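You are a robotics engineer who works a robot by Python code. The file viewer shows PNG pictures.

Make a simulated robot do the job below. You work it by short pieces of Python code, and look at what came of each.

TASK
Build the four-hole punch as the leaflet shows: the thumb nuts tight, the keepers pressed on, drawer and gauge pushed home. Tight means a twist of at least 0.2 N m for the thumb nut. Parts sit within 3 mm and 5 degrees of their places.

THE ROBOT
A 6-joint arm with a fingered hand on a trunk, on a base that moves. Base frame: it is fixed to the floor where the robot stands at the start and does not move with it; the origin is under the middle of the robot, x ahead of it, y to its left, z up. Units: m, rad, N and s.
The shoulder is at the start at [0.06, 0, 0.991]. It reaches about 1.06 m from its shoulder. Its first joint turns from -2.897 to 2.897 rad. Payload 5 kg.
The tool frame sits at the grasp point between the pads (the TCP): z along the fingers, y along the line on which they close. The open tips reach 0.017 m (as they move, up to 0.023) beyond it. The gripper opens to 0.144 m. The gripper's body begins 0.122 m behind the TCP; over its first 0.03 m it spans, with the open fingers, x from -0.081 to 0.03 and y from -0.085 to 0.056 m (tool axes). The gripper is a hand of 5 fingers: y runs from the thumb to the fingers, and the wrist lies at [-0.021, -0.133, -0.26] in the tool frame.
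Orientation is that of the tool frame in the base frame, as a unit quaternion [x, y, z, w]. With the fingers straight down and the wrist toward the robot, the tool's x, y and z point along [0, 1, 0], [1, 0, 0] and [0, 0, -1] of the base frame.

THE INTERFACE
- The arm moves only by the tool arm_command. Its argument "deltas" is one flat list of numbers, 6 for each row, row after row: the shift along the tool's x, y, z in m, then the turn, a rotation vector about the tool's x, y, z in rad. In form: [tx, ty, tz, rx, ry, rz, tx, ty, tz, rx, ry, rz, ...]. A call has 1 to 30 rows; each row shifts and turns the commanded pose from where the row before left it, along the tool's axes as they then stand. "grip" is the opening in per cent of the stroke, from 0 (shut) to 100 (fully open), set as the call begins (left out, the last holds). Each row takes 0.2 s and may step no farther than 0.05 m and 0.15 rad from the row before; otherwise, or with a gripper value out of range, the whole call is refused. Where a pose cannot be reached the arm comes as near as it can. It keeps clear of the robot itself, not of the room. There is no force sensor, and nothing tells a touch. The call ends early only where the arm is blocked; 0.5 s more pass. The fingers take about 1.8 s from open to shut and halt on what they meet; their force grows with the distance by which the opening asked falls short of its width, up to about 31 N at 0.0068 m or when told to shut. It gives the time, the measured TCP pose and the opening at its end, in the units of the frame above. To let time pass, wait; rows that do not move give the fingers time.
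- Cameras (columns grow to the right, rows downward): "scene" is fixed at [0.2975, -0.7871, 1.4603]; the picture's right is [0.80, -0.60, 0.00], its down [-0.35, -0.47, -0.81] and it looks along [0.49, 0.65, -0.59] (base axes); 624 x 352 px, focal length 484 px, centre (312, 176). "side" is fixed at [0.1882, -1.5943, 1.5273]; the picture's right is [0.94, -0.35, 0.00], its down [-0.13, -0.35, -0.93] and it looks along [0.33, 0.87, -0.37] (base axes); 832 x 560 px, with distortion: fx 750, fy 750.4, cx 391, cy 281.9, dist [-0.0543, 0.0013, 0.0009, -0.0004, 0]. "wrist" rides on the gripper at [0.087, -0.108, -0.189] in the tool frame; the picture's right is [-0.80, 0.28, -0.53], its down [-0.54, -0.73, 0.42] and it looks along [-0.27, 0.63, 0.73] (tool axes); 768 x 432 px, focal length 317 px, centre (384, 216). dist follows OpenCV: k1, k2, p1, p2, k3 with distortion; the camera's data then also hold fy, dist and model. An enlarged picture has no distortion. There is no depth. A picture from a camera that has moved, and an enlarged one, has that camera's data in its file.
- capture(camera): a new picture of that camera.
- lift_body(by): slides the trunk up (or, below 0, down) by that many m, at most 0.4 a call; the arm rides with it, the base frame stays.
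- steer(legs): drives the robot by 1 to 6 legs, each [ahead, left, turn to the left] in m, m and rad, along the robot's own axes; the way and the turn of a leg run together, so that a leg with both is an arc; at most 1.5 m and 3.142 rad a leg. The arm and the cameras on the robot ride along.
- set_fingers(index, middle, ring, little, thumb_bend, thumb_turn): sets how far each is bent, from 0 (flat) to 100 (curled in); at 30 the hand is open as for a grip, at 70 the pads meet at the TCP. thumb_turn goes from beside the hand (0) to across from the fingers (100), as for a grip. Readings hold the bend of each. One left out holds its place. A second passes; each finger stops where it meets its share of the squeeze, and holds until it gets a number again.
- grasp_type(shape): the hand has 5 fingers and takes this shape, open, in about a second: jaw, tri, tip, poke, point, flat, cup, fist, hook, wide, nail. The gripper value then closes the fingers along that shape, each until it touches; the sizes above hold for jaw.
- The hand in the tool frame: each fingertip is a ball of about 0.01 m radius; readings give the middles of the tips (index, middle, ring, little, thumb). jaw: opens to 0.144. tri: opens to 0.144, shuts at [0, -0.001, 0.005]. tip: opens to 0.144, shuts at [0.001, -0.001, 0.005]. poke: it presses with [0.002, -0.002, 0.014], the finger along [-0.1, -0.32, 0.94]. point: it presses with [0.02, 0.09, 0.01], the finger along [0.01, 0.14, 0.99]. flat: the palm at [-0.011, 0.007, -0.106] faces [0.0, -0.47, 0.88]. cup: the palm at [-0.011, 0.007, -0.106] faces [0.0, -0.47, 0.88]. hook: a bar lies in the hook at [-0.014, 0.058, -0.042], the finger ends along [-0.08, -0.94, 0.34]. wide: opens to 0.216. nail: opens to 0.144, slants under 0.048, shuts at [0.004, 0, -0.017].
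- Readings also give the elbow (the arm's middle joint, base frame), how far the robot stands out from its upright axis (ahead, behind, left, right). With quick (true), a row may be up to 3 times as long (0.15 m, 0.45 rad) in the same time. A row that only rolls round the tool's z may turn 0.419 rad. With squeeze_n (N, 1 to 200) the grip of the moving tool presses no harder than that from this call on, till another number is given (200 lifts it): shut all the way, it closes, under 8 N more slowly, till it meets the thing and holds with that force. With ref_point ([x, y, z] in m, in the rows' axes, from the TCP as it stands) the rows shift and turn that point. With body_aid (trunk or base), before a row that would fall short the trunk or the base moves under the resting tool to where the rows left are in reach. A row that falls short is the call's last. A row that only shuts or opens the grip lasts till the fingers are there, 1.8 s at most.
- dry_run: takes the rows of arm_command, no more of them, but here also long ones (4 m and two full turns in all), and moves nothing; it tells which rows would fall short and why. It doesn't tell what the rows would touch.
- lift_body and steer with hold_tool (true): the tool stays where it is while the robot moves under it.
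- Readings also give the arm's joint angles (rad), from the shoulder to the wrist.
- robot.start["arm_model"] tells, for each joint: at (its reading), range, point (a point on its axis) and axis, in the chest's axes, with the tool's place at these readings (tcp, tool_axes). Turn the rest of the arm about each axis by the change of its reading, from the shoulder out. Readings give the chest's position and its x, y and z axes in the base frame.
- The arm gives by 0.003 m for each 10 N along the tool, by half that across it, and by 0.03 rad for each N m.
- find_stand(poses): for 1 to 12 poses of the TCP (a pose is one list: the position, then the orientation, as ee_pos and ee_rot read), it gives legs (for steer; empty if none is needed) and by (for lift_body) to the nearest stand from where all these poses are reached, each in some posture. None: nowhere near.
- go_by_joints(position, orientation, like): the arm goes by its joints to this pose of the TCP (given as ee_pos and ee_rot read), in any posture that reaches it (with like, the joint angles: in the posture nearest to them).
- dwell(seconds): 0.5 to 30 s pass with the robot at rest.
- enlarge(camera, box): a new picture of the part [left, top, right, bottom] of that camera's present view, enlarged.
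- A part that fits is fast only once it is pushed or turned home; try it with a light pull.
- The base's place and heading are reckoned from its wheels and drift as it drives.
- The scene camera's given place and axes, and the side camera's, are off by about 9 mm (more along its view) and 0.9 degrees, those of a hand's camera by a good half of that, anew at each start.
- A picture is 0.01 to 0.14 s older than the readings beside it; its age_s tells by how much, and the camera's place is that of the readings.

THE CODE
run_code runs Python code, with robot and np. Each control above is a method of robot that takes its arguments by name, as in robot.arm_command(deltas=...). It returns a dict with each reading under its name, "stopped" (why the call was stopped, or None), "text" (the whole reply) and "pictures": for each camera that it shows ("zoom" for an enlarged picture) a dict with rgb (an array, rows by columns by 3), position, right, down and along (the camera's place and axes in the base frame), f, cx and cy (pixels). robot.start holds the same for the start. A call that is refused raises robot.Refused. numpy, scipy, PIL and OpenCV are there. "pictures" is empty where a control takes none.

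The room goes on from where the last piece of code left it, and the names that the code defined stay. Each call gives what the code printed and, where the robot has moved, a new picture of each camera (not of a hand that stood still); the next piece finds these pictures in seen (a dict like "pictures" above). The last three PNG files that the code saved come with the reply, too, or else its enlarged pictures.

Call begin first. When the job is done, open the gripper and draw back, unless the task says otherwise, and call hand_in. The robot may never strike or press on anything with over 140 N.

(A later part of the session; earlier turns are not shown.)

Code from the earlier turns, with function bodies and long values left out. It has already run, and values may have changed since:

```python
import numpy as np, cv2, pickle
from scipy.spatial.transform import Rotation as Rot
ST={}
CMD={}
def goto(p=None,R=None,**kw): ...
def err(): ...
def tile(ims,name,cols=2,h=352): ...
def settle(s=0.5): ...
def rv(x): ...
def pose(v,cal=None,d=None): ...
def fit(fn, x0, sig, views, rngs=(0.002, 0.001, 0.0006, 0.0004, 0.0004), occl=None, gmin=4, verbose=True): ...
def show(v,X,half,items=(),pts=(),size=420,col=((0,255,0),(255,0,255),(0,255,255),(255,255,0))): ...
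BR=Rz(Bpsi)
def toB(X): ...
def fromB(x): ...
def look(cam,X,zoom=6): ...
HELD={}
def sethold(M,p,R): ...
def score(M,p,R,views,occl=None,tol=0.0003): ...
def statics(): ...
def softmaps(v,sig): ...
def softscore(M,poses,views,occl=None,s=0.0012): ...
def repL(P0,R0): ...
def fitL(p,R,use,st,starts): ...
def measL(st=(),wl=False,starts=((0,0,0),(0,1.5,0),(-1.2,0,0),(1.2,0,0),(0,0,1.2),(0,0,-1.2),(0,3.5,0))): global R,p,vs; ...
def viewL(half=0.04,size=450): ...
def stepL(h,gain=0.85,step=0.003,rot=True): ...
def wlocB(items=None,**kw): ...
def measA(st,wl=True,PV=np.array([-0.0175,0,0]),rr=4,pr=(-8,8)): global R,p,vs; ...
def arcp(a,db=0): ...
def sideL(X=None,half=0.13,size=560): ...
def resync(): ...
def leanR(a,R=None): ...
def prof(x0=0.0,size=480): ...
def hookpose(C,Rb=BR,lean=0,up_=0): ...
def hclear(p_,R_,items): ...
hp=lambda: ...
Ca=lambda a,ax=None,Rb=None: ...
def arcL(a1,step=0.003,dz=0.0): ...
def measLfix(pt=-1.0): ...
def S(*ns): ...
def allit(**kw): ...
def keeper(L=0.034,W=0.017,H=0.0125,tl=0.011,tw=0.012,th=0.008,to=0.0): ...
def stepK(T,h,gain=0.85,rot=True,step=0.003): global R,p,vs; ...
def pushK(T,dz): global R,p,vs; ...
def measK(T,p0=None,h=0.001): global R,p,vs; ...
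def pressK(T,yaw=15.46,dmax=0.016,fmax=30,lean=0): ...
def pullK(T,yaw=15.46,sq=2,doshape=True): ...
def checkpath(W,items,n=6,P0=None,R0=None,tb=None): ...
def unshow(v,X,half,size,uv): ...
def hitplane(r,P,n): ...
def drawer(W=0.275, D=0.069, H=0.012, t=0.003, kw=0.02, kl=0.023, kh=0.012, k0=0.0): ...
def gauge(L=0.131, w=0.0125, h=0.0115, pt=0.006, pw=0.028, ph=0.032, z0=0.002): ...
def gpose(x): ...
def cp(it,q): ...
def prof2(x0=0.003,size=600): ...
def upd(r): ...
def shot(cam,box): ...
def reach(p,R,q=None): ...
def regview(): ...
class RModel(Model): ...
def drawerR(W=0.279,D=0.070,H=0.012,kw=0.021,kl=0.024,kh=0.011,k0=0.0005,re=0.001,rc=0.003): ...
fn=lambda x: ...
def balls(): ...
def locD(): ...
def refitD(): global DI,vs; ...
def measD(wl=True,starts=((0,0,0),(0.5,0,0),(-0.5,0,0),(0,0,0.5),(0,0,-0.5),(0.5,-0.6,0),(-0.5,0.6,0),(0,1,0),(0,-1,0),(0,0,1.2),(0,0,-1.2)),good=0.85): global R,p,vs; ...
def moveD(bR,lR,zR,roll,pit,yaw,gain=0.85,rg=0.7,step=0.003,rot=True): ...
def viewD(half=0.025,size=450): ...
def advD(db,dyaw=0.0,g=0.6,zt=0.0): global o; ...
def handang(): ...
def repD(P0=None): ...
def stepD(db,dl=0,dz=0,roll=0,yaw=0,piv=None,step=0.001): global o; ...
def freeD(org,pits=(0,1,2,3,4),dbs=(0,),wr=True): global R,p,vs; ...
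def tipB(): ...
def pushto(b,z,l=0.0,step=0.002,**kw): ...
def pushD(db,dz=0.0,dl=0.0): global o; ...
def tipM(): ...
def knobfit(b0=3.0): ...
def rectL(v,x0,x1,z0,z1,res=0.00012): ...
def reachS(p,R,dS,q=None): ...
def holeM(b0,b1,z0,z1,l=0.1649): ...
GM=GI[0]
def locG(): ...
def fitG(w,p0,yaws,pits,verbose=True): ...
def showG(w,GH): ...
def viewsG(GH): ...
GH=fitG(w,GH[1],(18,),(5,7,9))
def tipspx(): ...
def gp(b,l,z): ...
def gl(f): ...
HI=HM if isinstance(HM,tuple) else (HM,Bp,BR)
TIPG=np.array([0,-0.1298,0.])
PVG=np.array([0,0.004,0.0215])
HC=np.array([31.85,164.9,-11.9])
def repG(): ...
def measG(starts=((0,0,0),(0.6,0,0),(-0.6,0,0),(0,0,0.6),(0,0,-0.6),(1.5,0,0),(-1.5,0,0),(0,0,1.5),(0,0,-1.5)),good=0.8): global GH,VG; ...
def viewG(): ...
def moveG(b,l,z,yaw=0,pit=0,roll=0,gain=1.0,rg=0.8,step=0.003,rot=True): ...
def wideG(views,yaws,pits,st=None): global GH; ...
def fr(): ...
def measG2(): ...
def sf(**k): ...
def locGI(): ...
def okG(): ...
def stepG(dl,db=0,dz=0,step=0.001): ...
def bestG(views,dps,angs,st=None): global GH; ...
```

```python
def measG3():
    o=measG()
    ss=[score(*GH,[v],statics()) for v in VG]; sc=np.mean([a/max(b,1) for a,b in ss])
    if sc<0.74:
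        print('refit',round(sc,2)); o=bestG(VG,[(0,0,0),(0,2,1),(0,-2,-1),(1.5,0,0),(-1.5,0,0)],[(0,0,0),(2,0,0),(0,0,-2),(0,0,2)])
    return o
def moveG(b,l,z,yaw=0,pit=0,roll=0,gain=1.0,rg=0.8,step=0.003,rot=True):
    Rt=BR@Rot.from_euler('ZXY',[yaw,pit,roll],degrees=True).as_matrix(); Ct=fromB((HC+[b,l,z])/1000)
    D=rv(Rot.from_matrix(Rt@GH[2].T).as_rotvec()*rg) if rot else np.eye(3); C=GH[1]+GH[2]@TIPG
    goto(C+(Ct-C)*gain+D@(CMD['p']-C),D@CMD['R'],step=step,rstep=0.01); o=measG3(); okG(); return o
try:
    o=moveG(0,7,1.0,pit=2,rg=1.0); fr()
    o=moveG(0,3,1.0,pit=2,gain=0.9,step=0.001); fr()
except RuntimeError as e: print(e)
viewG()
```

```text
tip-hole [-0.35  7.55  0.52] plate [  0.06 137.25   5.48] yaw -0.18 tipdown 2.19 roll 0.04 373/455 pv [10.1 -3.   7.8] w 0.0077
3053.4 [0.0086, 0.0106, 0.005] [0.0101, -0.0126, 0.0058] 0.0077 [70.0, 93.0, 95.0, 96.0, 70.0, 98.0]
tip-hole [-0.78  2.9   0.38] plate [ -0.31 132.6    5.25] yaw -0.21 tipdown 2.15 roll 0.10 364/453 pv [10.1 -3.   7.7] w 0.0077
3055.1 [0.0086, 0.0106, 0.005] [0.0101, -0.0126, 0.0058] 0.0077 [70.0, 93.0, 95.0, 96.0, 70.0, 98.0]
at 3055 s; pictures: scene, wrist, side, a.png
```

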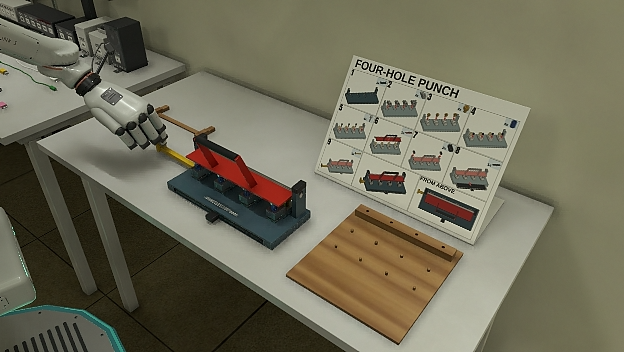

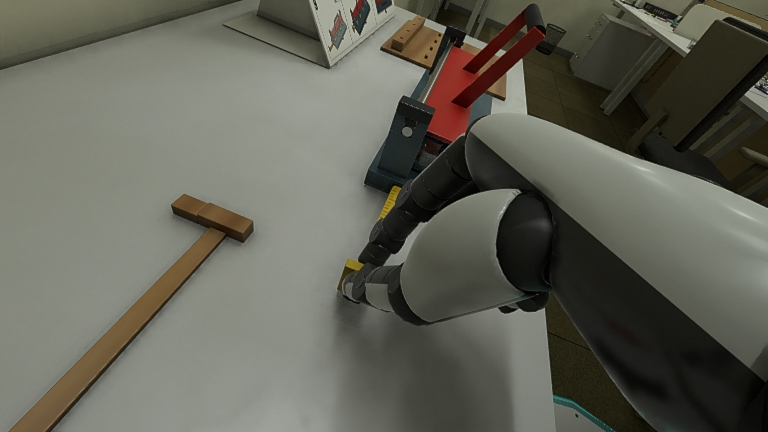

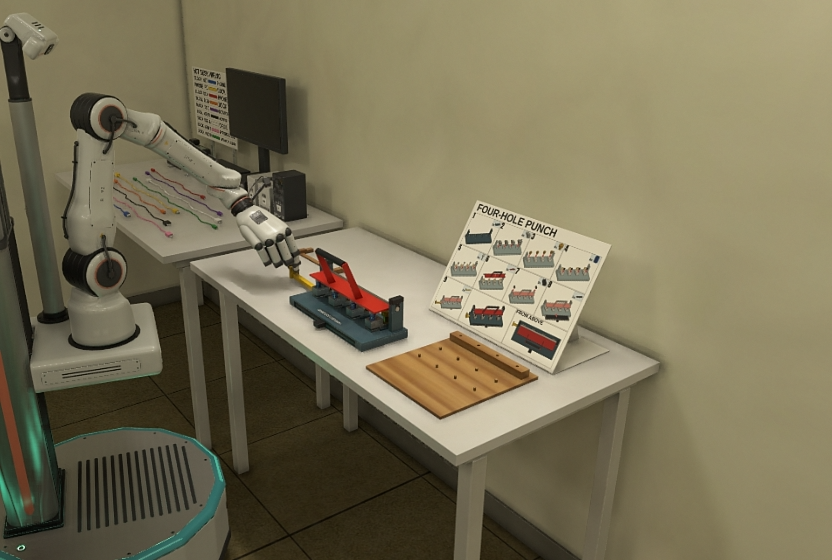

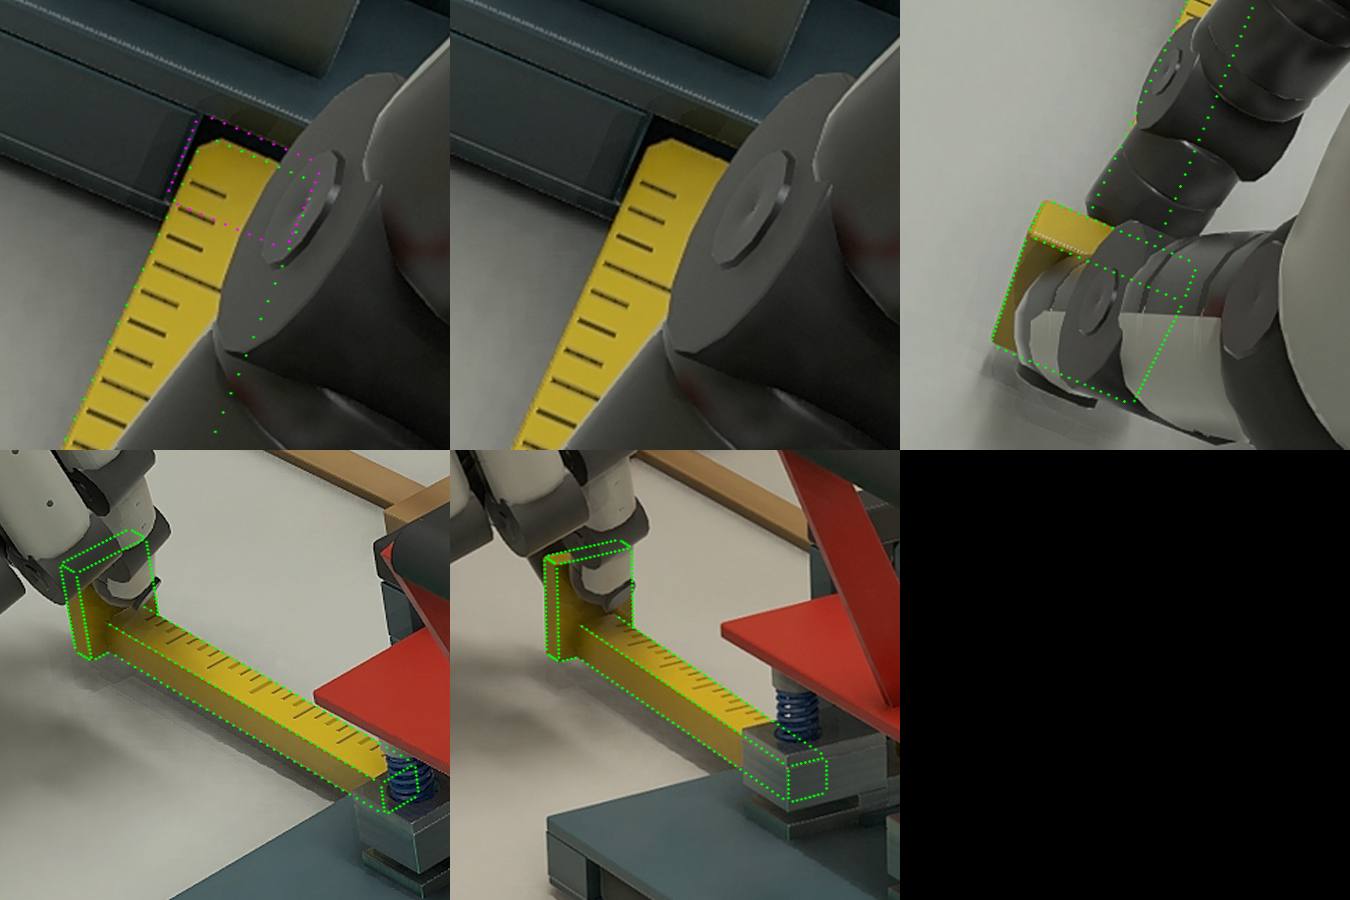

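```python
def tipT(): return (HELD['p']+HELD['R']@TIPG)*1000
def stepG(dl,db=0,dz=0,step=0.0005):
    t0=tipT(); goto(CMD['p']+BR@np.array([db,dl,dz])/1000,CMD['R'],step=step); o=measG3(); okG()
    d=(ST['tR']@(tipT()-t0))@BR; print('   tip shift in hand',d.round(2)); return o+(d,)
try:
    o=stepG(-1.2,0.7,0.8)
    for i in range(8):
        o=stepG(-0.6,np.clip(-o[0][0]*0.5,-.3,.3),np.clip((1.1-o[0][2])*0.5,-.3,.3) if o[0][1]>0.6 else 0)
        if np.abs(o[3]).max()>0.6 or o[0][1]<-2: break
except RuntimeError as e: print(e)
fr(); viewG()
```

```text
tip-hole [-0.35  2.04  0.72] plate [  0.18 131.75   5.51] yaw -0.24 tipdown 2.12 roll 0.05 369/449 pv [10.1 -2.9  7.9] w 0.0077
   tip shift in hand [-0.03 -0.18 -0.01]
tip-hole [0.14 1.07 0.91] plate [  0.65 130.78   5.77] yaw -0.22 tipdown 2.14 roll 0.13 362/436 pv [10.2 -3.   7.6] w 0.0077
   tip shift in hand [-0.01  0.2   0.11]
tip-hole [0.16 1.15 0.88] plate [  0.65 130.86   5.75] yaw -0.22 tipdown 2.15 roll 0.04 355/436 pv [10.1 -3.1  7.6] w 0.0077
   tip shift in hand [ 0.02  0.09 -0.01]
tip-hole [0.3  1.07 0.64] plate [  1.36 130.75   6.19] yaw -0.47 tipdown 2.45 roll -0.63 354/443 pv [10.1 -3.4  7.5] w 0.0064
   tip shift in hand [-0.47  0.41 -0.59]
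tip-hole [0.32 1.22 0.67] plate [  0.59 130.89   6.48] yaw -0.12 tipdown 2.57 roll -0.98 356/447 pv [10.1 -3.6  7.7] w 0.0064
   tip shift in hand [ 0.98  0.22 -0.47]
3060.8 [0.0075, 0.0082, 0.0034] [0.0101, -0.0126, 0.0058] 0.0064 [71.0, 93.0, 95.0, 96.0, 70.0, 98.0]
at 3061 s; pictures: scene, wrist, side, a.png
```

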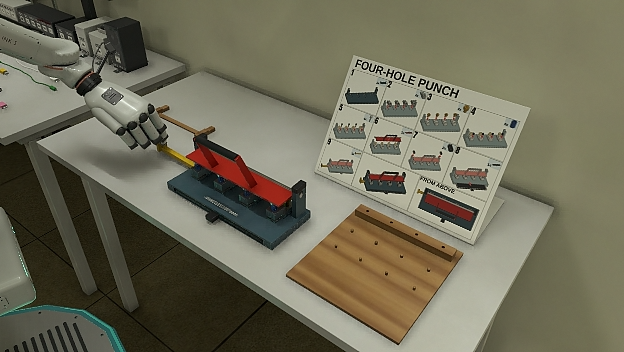

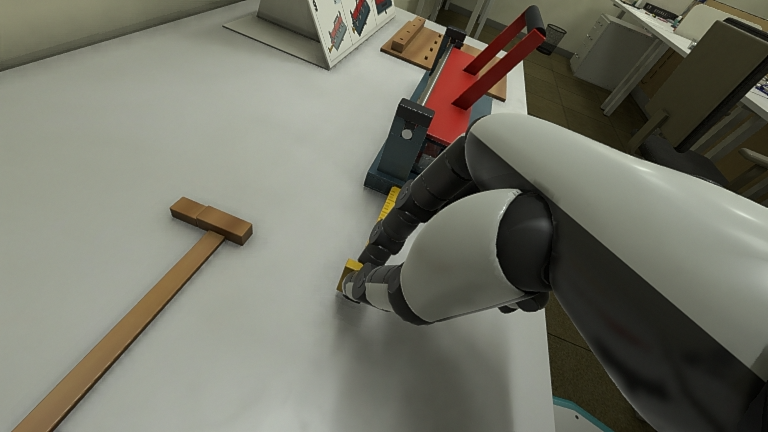

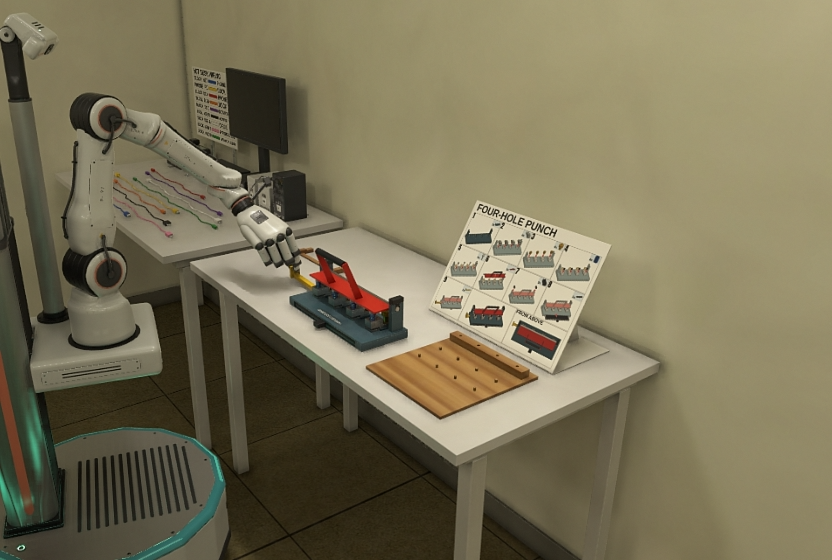

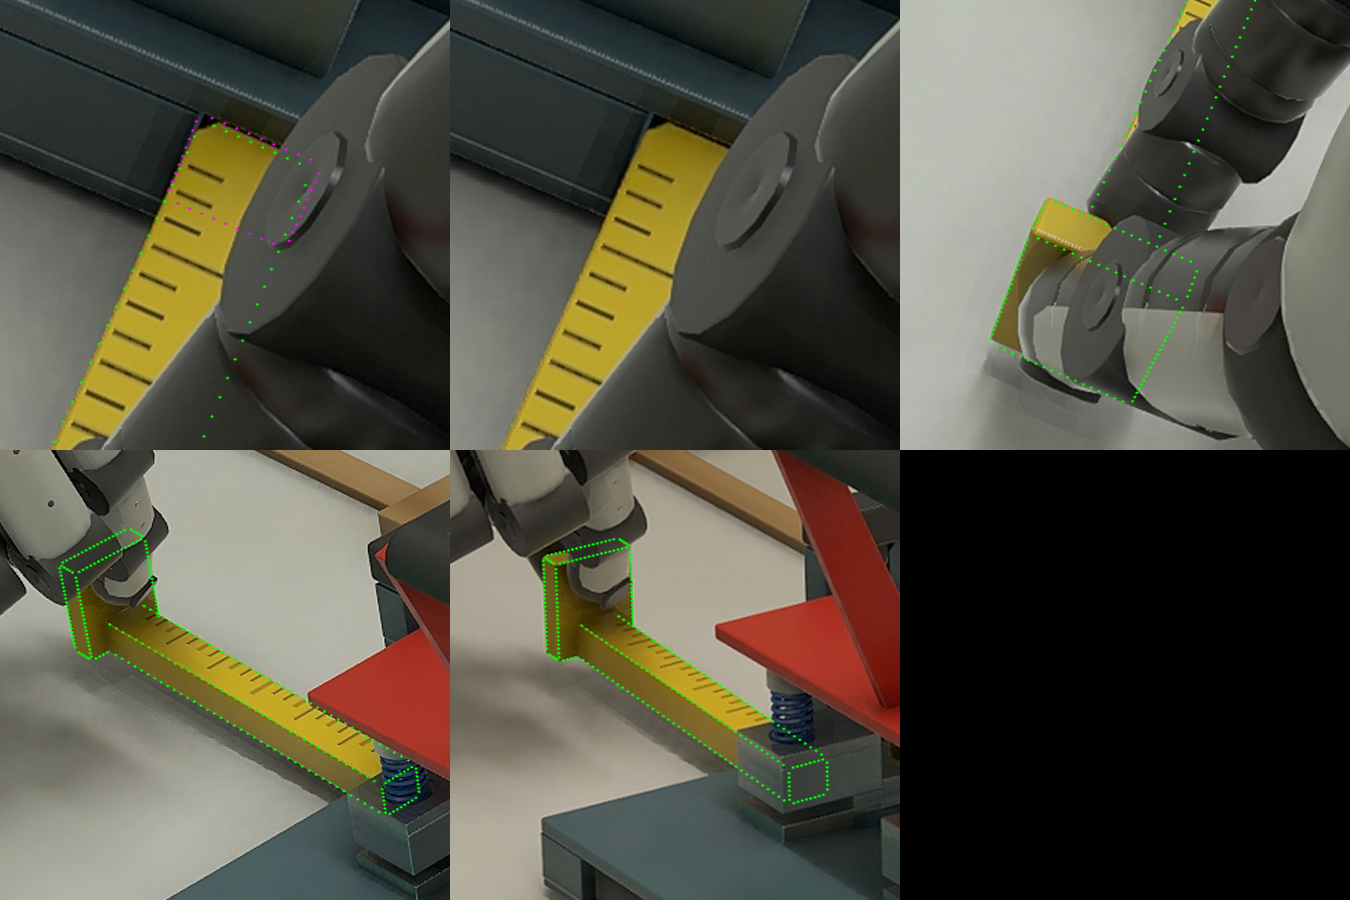

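```python
v=look('wrist',fromB((HC+[3,0,5])/1000),6); v['d']=VG[2].get('d')
X=fromB((HC+[4,0,5])/1000)
def boost(im,g=0.6): return (255*(im/255.)**g).astype(np.uint8)
a=boost(show(v,X,0.009,[],size=700)); b=boost(show(v,X,0.009,[GH,HI],size=700))
tile([a,b],'a.png',2,700)
C=pose(v)[0]; print((toB(C)*1000-HC).round(0))
```

```text
[ -1. 266. 226.]
at 3061 s; pictures: a.png
```

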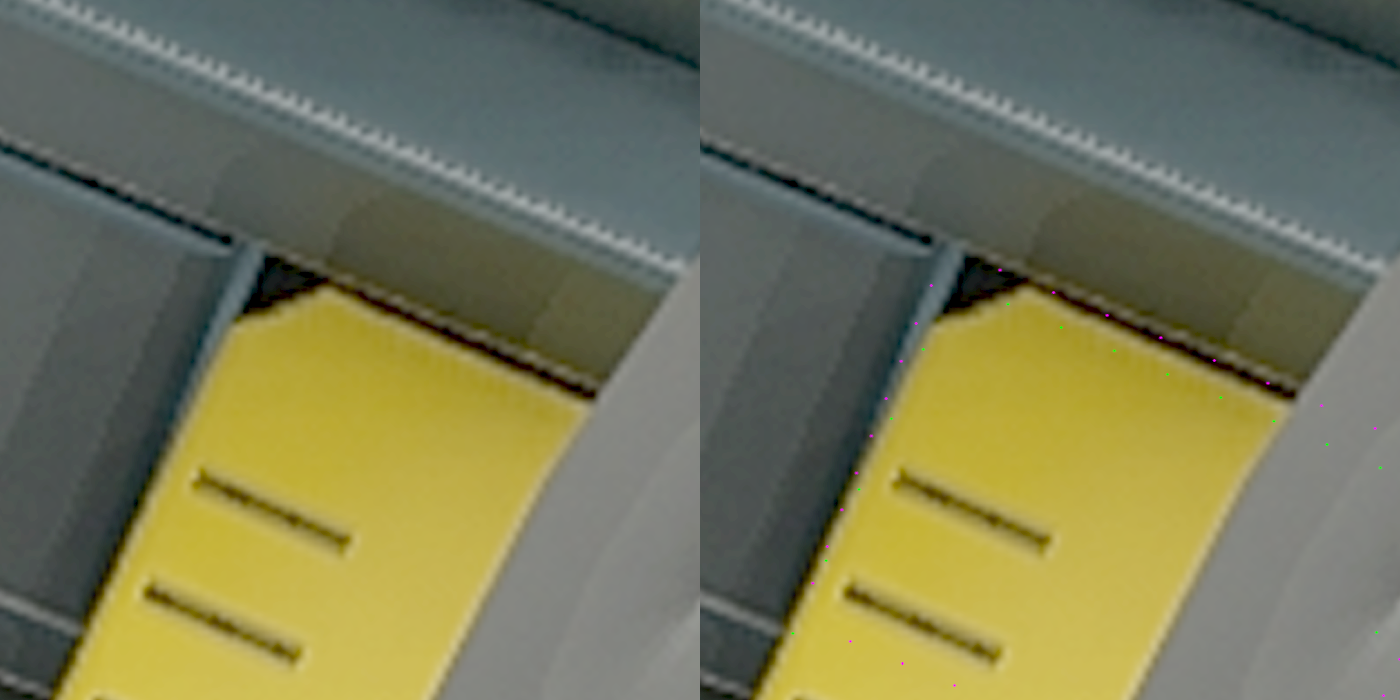

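```python
try:
    o=stepG(2.0,0,-0.3)
    o=stepG(0.6,0,-0.5)
except RuntimeError as e: print(e)
fr(); viewG()
```

```text
tip-hole [-3.49  2.63 -0.3 ] plate [  0.75 132.21   6.01] yaw -1.87 tipdown 2.78 roll -0.14 360/445 pv [10.  -3.1  7.7] w 0.0063
   tip shift in hand [-4.3  -0.3  -0.53]
tip-hole [-3.69  2.52 -1.1 ] plate [  0.56 132.09   5.24] yaw -1.88 tipdown 2.80 roll -0.14 363/439 pv [10.  -3.1  7.8] w 0.0063
   tip shift in hand [-0.06 -0.02 -0.07]
3063.8 [0.0081, 0.0085, 0.0035] [0.0101, -0.0126, 0.0058] 0.0063 [71.0, 93.0, 95.0, 96.0, 70.0, 98.0]
at 3064 s; pictures: scene, wrist, side, a.png
```

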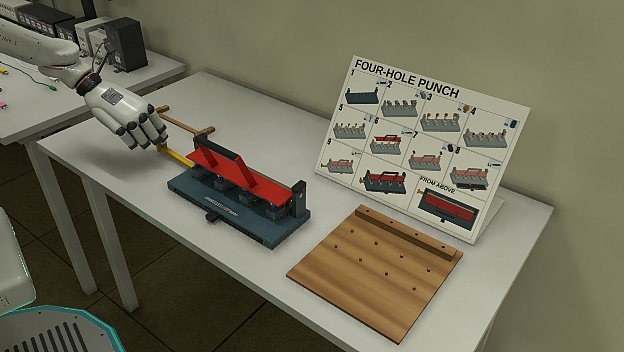

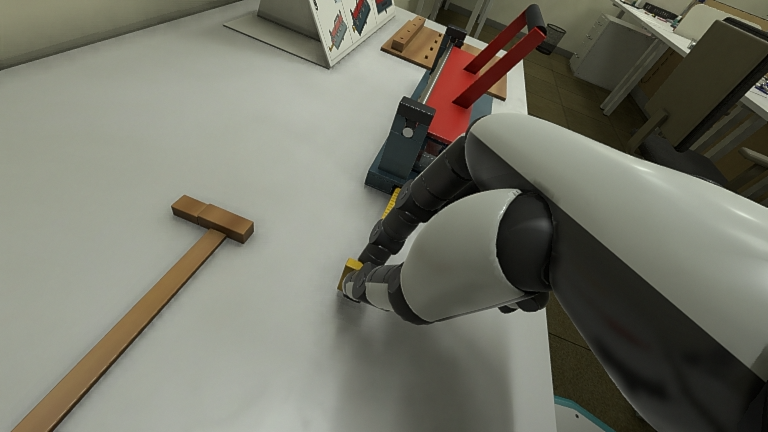

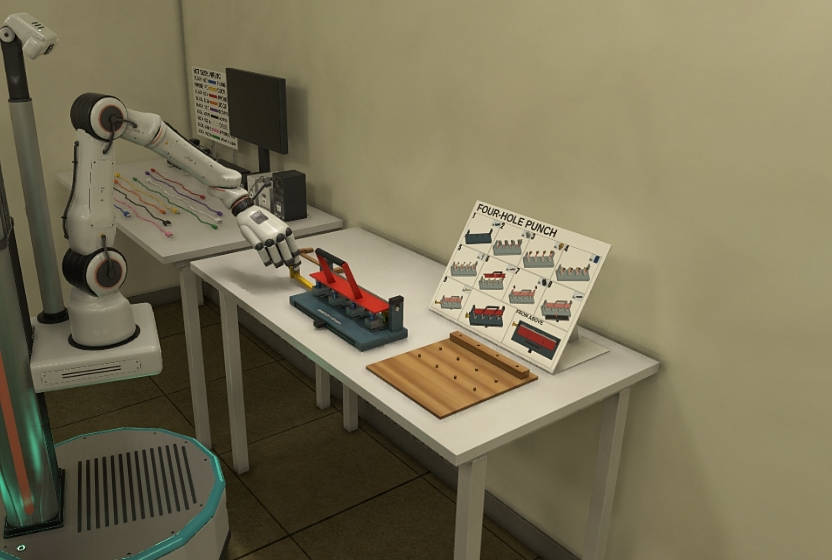

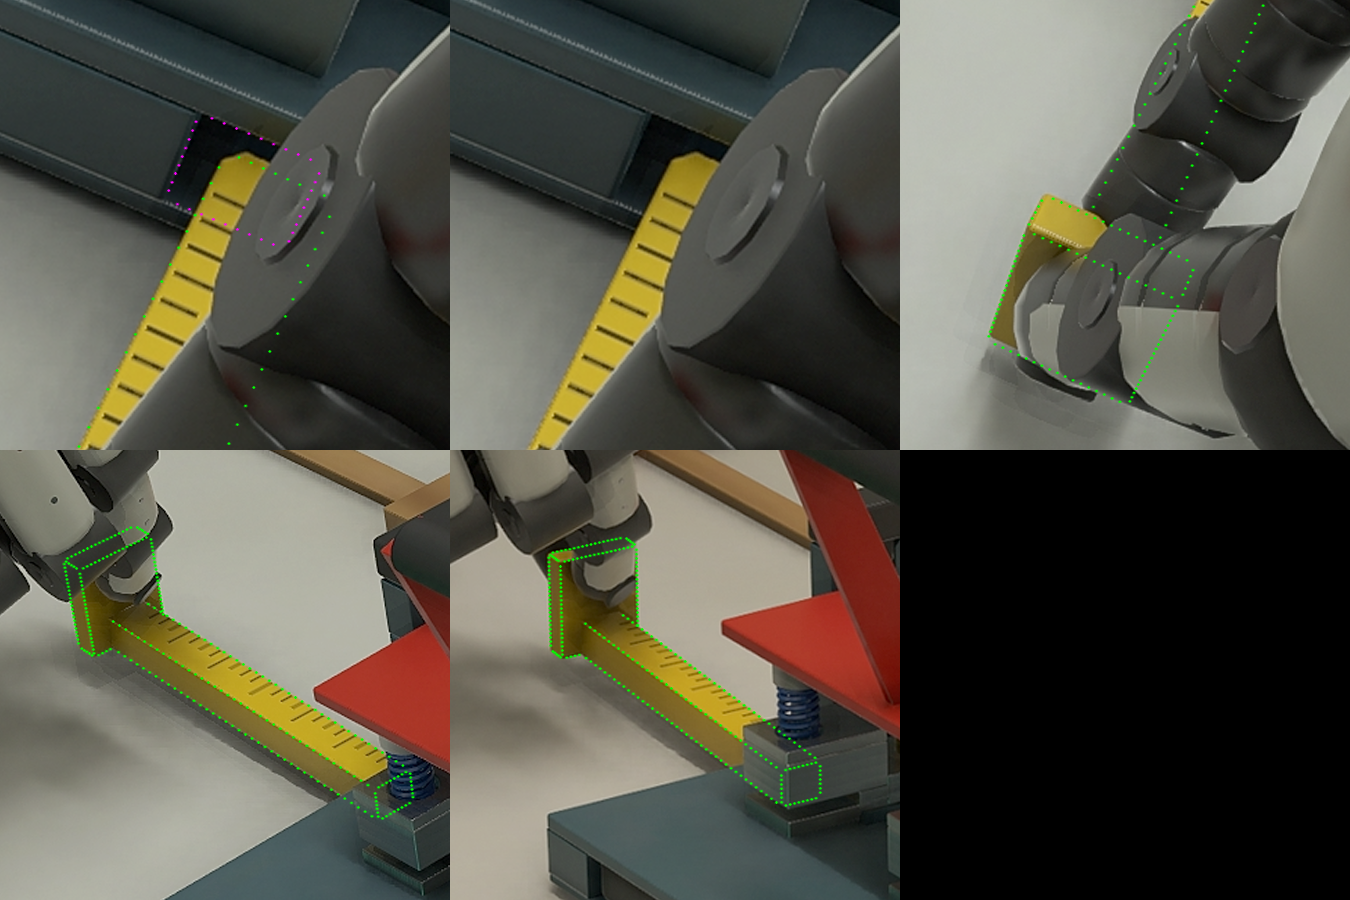

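```python
try:
    o=stepG(0.0,3.6,0.8,step=0.001)
    for i in range(3):
        if abs(o[0][0]+0.1)<0.4 and abs(o[0][2]+0.1)<0.22: break
        o=stepG(-0.2,(-0.1-o[0][0])*0.7,(-0.1-o[0][2])*0.7)
except RuntimeError as e: print(e)
fr(); viewG()
```

```text
tip-hole [-0.5   2.14  1.01] plate [  3.8  131.72   7.27] yaw -1.90 tipdown 2.76 roll -0.14 354/435 pv [10.1 -2.9  7.5] w 0.0063
   tip shift in hand [-0.05 -0.18  0.29]
tip-hole [-0.36  2.37 -0.14] plate [  4.04 131.95   6.12] yaw -1.94 tipdown 2.76 roll -0.14 356/435 pv [10.1 -2.8  7.7] w 0.0063
   tip shift in hand [-0.07 -0.04 -0.07]
3066.6 [0.0081, 0.0085, 0.0035] [0.0101, -0.0126, 0.0058] 0.0063 [71.0, 93.0, 95.0, 96.0, 70.0, 98.0]
at 3067 s; pictures: scene, wrist, side, a.png
```

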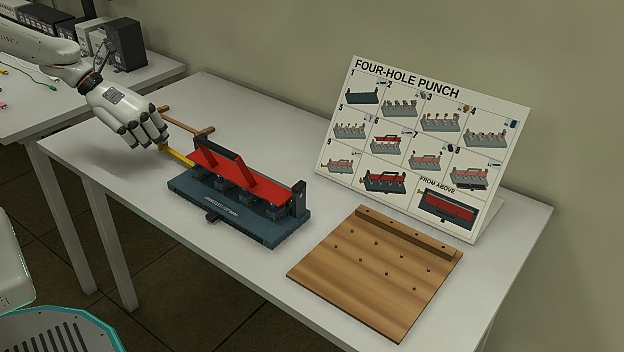

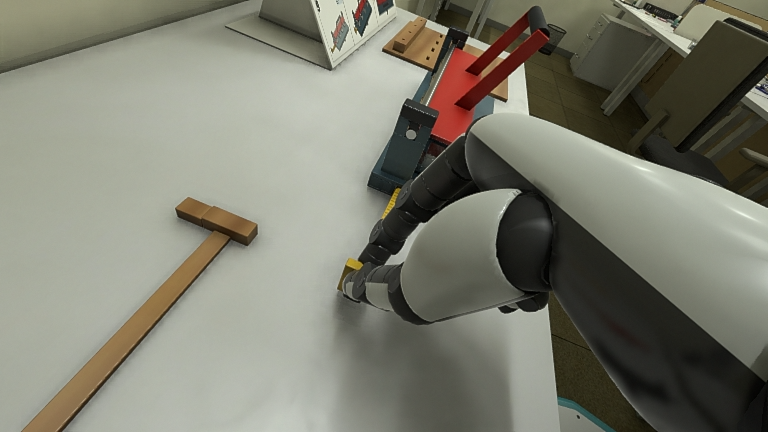

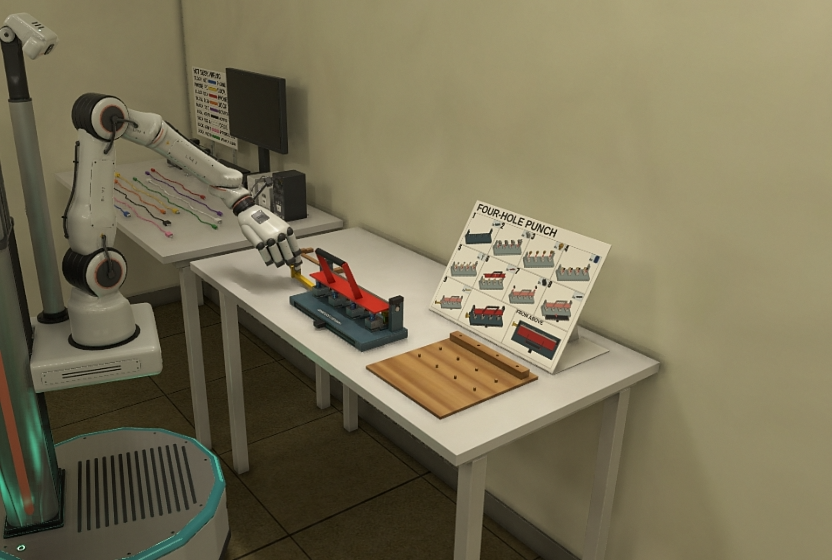

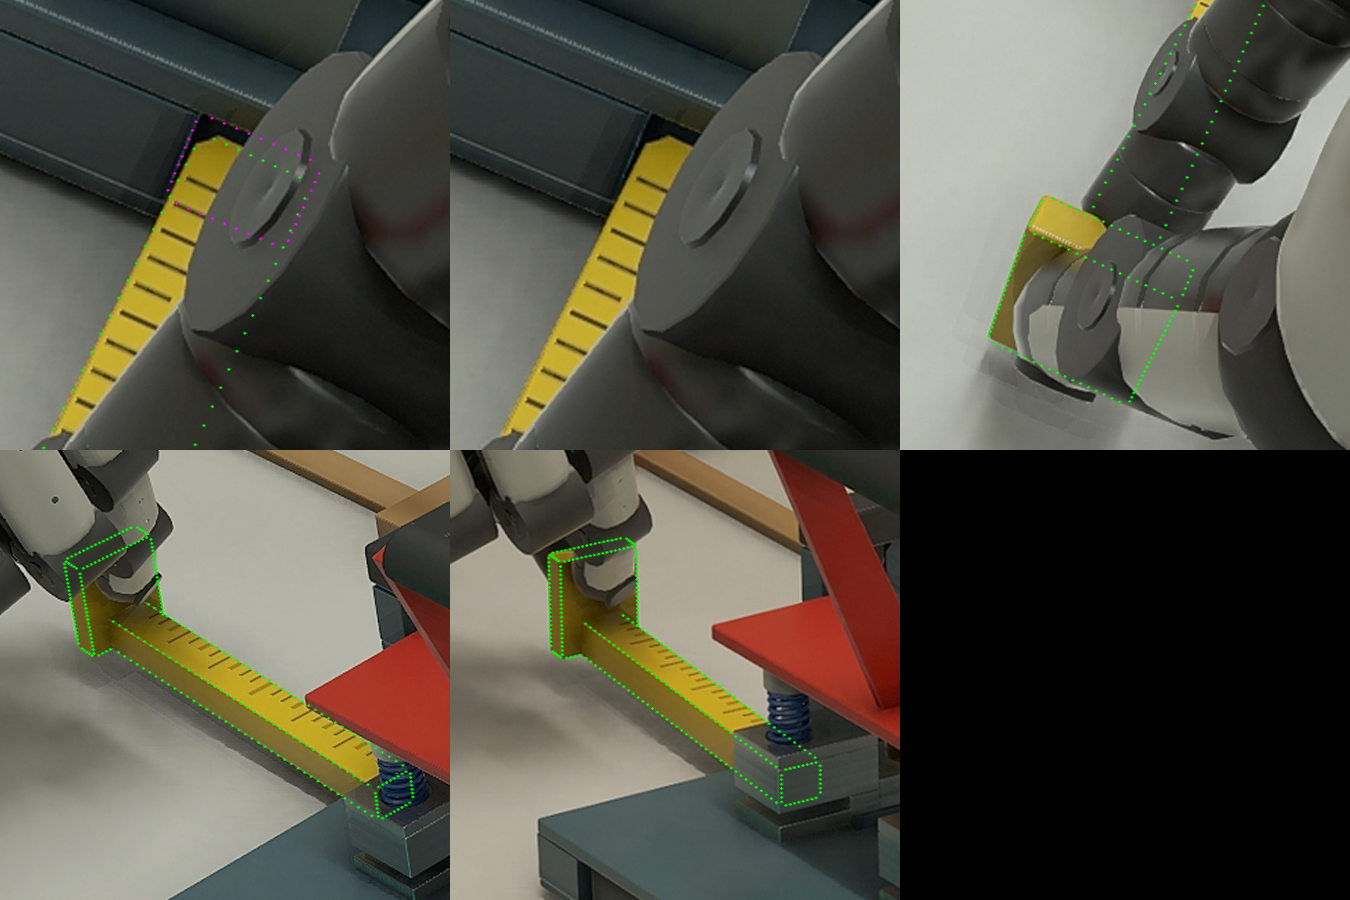

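```python
try:
    for i in range(8):
        o=stepG(-0.6,np.clip((-0.1-o[0][0])*0.4,-.2,.2),np.clip((-0.1-o[0][2])*0.4,-.2,.2) if o[0][1]>1.0 else 0)
        if np.abs(o[3]).max()>0.5 or o[0][1]<-1.5: break
except RuntimeError as e: print(e)
fr(); viewG()
```

```text
tip-hole [0.11 1.38 0.18] plate [  4.48 130.95   6.39] yaw -1.93 tipdown 2.74 roll -0.13 349/418 pv [10.1 -2.8  7.6] w 0.0063
   tip shift in hand [ 0.01 -0.04  0.14]
tip-hole [-0.38  1.28 -0.36] plate [  3.98 130.85   5.97] yaw -1.93 tipdown 2.80 roll -0.18 346/440 pv [10.  -3.   7.8] w 0.0063
refit 0.73
[np.float64(0.73), np.float64(0.73), np.float64(0.73), np.float64(0.73), np.float64(0.73)] [(141, 165), (139, 166), (17, 26), (49, 83)]
tip-hole [-0.38  1.26 -0.37] plate [  3.97 130.83   5.99] yaw -1.92 tipdown 2.81 roll -0.17 346/440 pv [10.  -3.   7.8] w 0.0063
   tip shift in hand [ 0.04  0.2  -0.35]
tip-hole [ 1.15  1.83 -3.94] plate [  2.13 131.05   8.23] yaw -0.43 tipdown 5.38 roll 1.45 112/427 pv [ 9.1 -2.9  5.3] w 0.0106
refit 0.32
[np.float64(0.47), np.float64(0.47), np.float64(0.45), np.float64(0.44), np.float64(0.44)] [(40, 160), (54, 157), (16, 17), (33, 91)]
tip-hole [  1.28   2.33 -10.49] plate [  1.47 131.02   6.49] yaw -0.08 tipdown 7.52 roll 2.29 143/425 pv [ 8.2 -2.3  6.9] w 0.0106
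lost
3070.5 [0.0085, 0.0088, 0.006] [0.0045, -0.0158, 0.0037] 0.0106 [70.0, 93.0, 95.0, 96.0, 68.0, 100.0]
at 3070 s; pictures: scene, wrist, side, a.png
```

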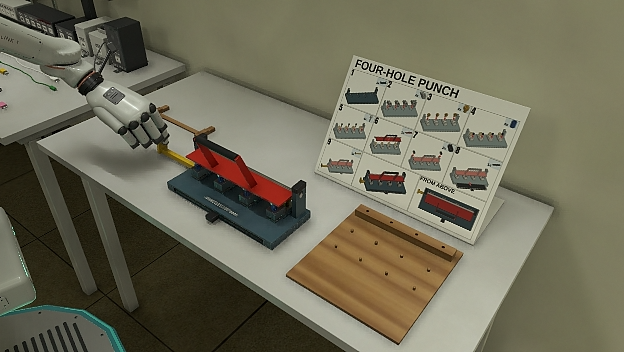

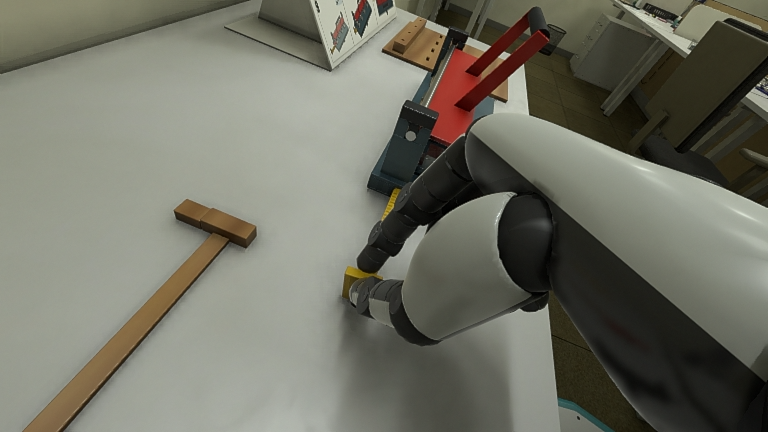

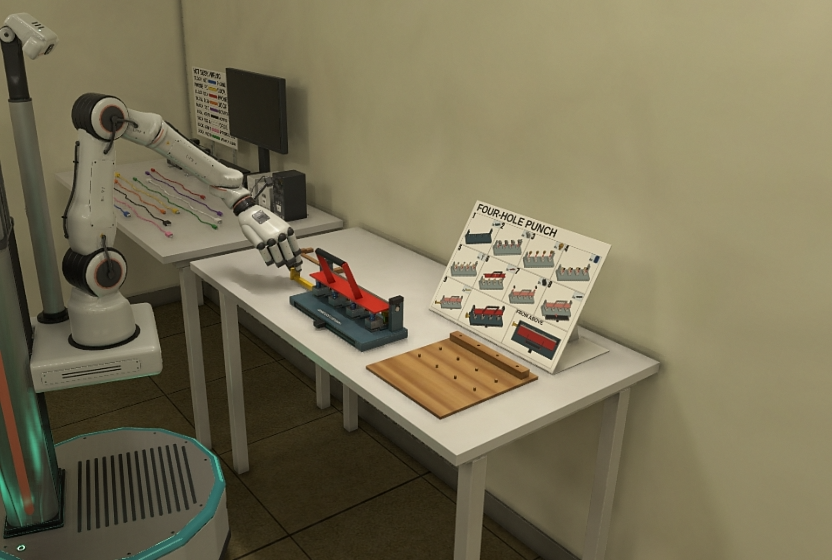

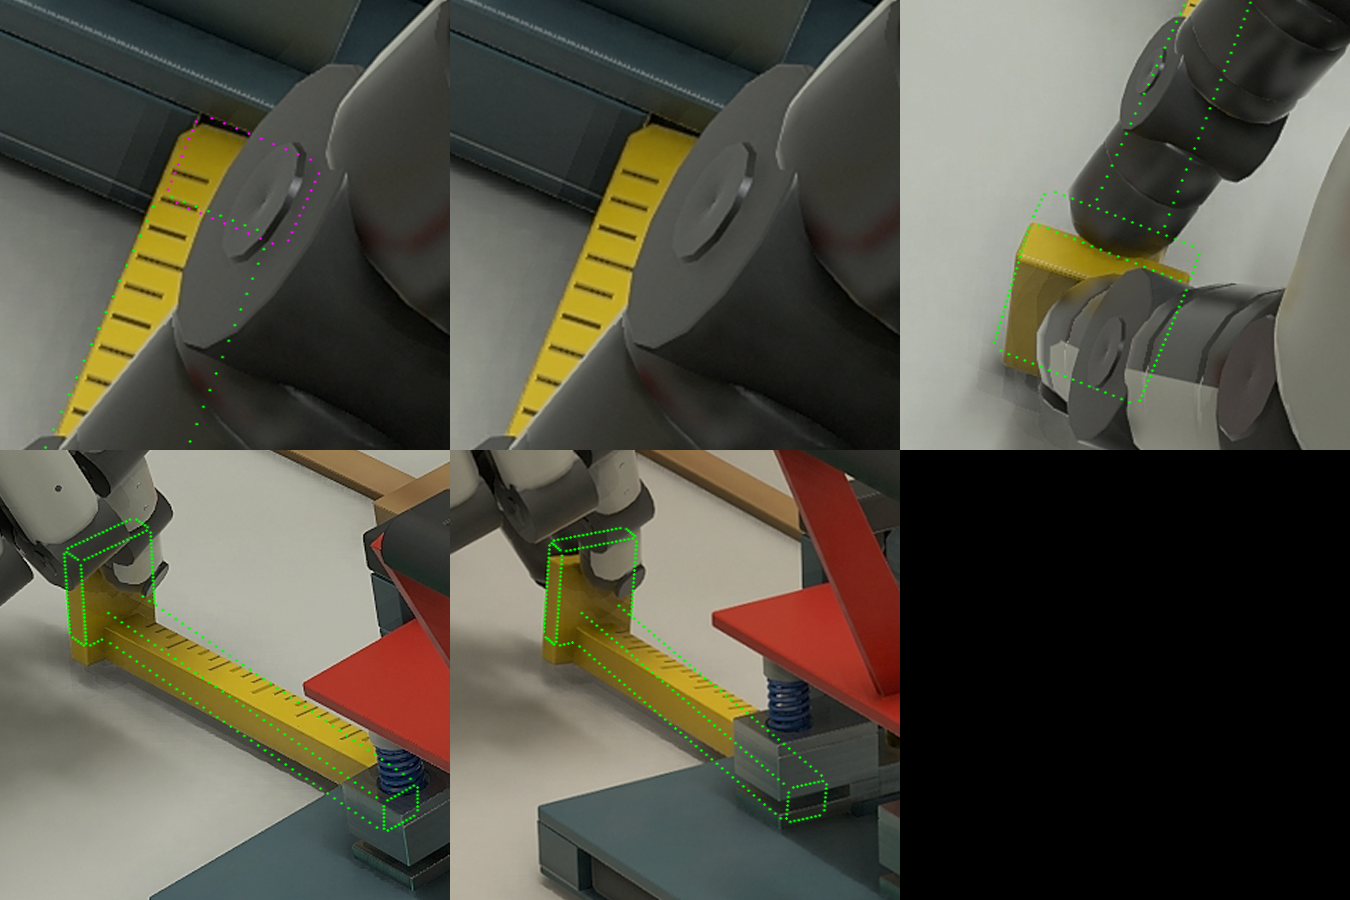

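```python
def setG(tip,yaw,pit,roll=0):
    global GH
    Rt=BR@Rot.from_euler('ZXY',[yaw,pit,roll],degrees=True).as_matrix(); GH=(GM,fromB((HC+np.array(tip))/1000)-Rt@TIPG,Rt)
setG((1.2,1.0,0),0,0,0)
o=bestG(VG,[(0,0,0),(0,0,-2),(0,0,2),(-2,0,0),(2,0,0)],[(0,0,0),(0,5,0),(0,-5,0),(0,10,0)]); viewG()
```

```text
[np.float64(0.89), np.float64(0.89), np.float64(0.89), np.float64(0.89), np.float64(0.89)] [(152, 177), (155, 166), (15, 15), (59, 76)]
tip-hole [ 1.11 -0.43 -0.44] plate [ -0.38 129.36   0.24] yaw 0.66 tipdown 0.30 roll 6.88 381/434 pv [ 5.9 -4.1 13. ] w 0.0106
at 3070 s; pictures: a.png
```

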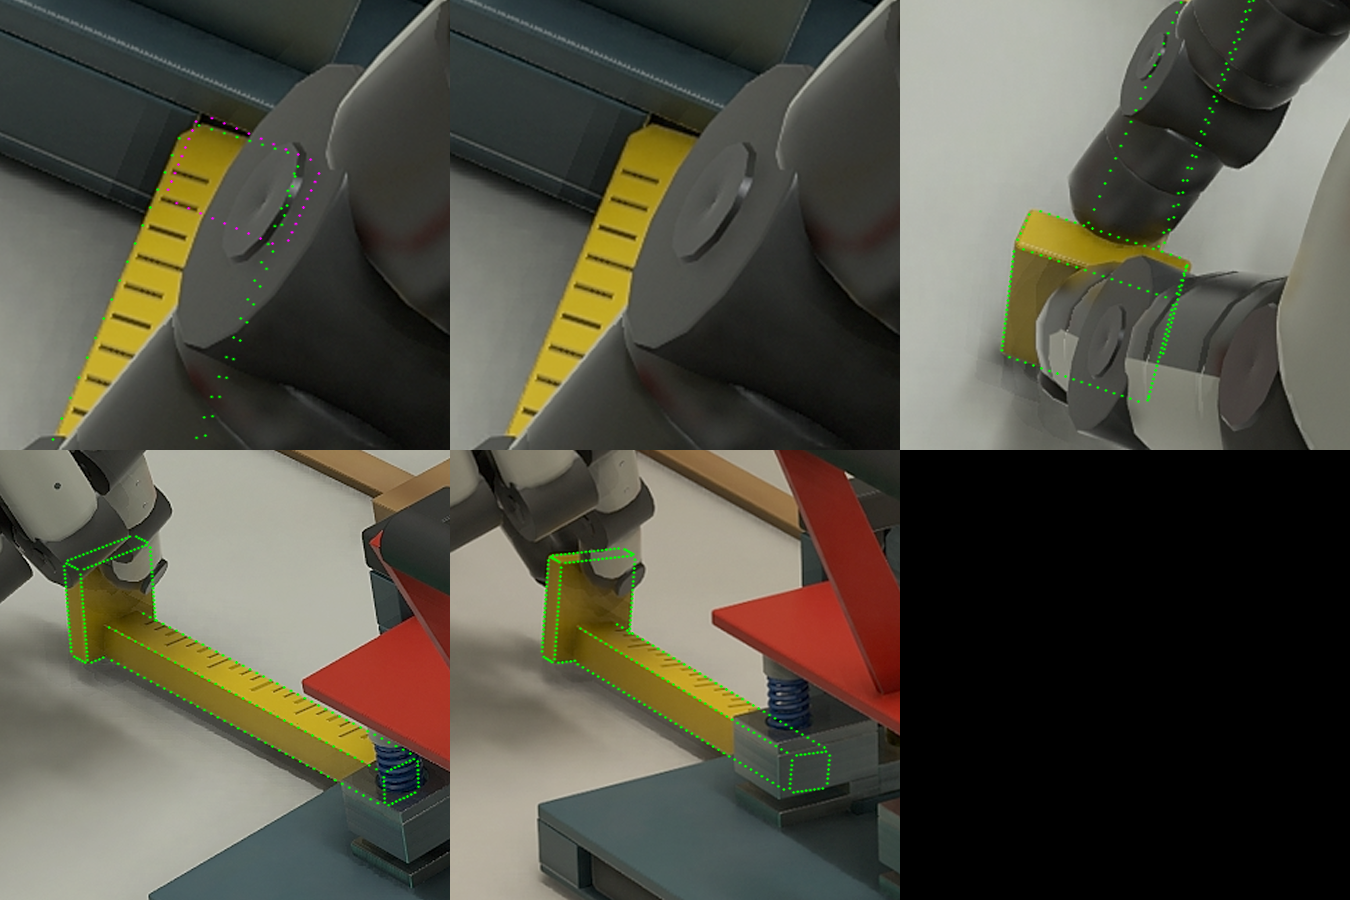

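```python
def measG3():
    o=measG()
    ss=[score(*GH,[v],statics()) for v in VG]; sc=np.sum(ss,0); sc=sc[0]/sc[1]
    if sc<0.74:
        print('refit',round(sc,2)); o=bestG(VG,[(0,0,0),(0,0,-3),(0,2,1),(1.5,0,0),(-1.5,0,0)],[(0,0,0),(0,-5,0),(-2,0,0),(2,0,0)])
    return o
try:
    for i in range(3):
        o=stepG(0,0,-1.7,step=0.0006); fr()
except RuntimeError as e: print(e)
viewG()
```

```text
tip-hole [ 0.94  1.36 -1.5 ] plate [  1.44 131.1   -5.35] yaw -0.22 tipdown -1.70 roll 1.04 254/425 pv [ 4.5 -7.  16.3] w 0.0077
refit 0.6
[np.float64(0.68), np.float64(0.68), np.float64(0.68), np.float64(0.68), np.float64(0.68)] [(127, 183), (107, 166), (14, 19), (37, 58)]
tip-hole [ 1.    2.28 -1.36] plate [  1.98 132.    -5.96] yaw -0.43 tipdown -2.03 roll -0.19 285/426 pv [ 4.5 -8.1 16.8] w 0.0077
   tip shift in hand [-0.1   2.78  0.79]
3072.2 [0.0078, 0.0098, 0.0058] [0.0067, -0.0136, 0.0051] 0.0077 [70.0, 93.0, 95.0, 96.0, 70.0, 99.0]
tip-hole [ 0.92  2.2  -1.28] plate [  2.33 131.91  -5.8 ] yaw -0.62 tipdown -2.00 roll -0.09 290/427 pv [ 5.4 -7.4 15.9] w 0.008
refit 0.68
[np.float64(0.68), np.float64(0.68), np.float64(0.68), np.float64(0.68), np.float64(0.68)] [(127, 181), (106, 165), (15, 21), (38, 58)]
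tip-hole [ 0.92  2.1  -1.33] plate [  2.3  131.82  -5.72] yaw -0.61 tipdown -1.94 roll -0.05 286/425 pv [ 5.4 -7.3 15.8] w 0.008
   tip shift in hand [ 0.14 -0.65  1.06]
3073.7 [0.0093, 0.0107, 0.0059] [0.0083, -0.0124, 0.0039] 0.008 [69.0, 93.0, 95.0, 96.0, 69.0, 99.0]
tip-hole [ 0.62 -2.45 -0.8 ] plate [  2.11 127.2   -6.86] yaw -0.66 tipdown -2.67 roll -0.30 329/430 pv [ 4.3 -3.2 16.5] w 0.0086
   tip shift in hand [-0.72 -4.43  1.14]
3075.0 [0.0077, 0.01, 0.005] [0.0054, -0.0142, 0.0052] 0.0086 [70.0, 93.0, 95.0, 96.0, 70.0, 100.0]
at 3075 s; pictures: scene, wrist, side, a.png
```

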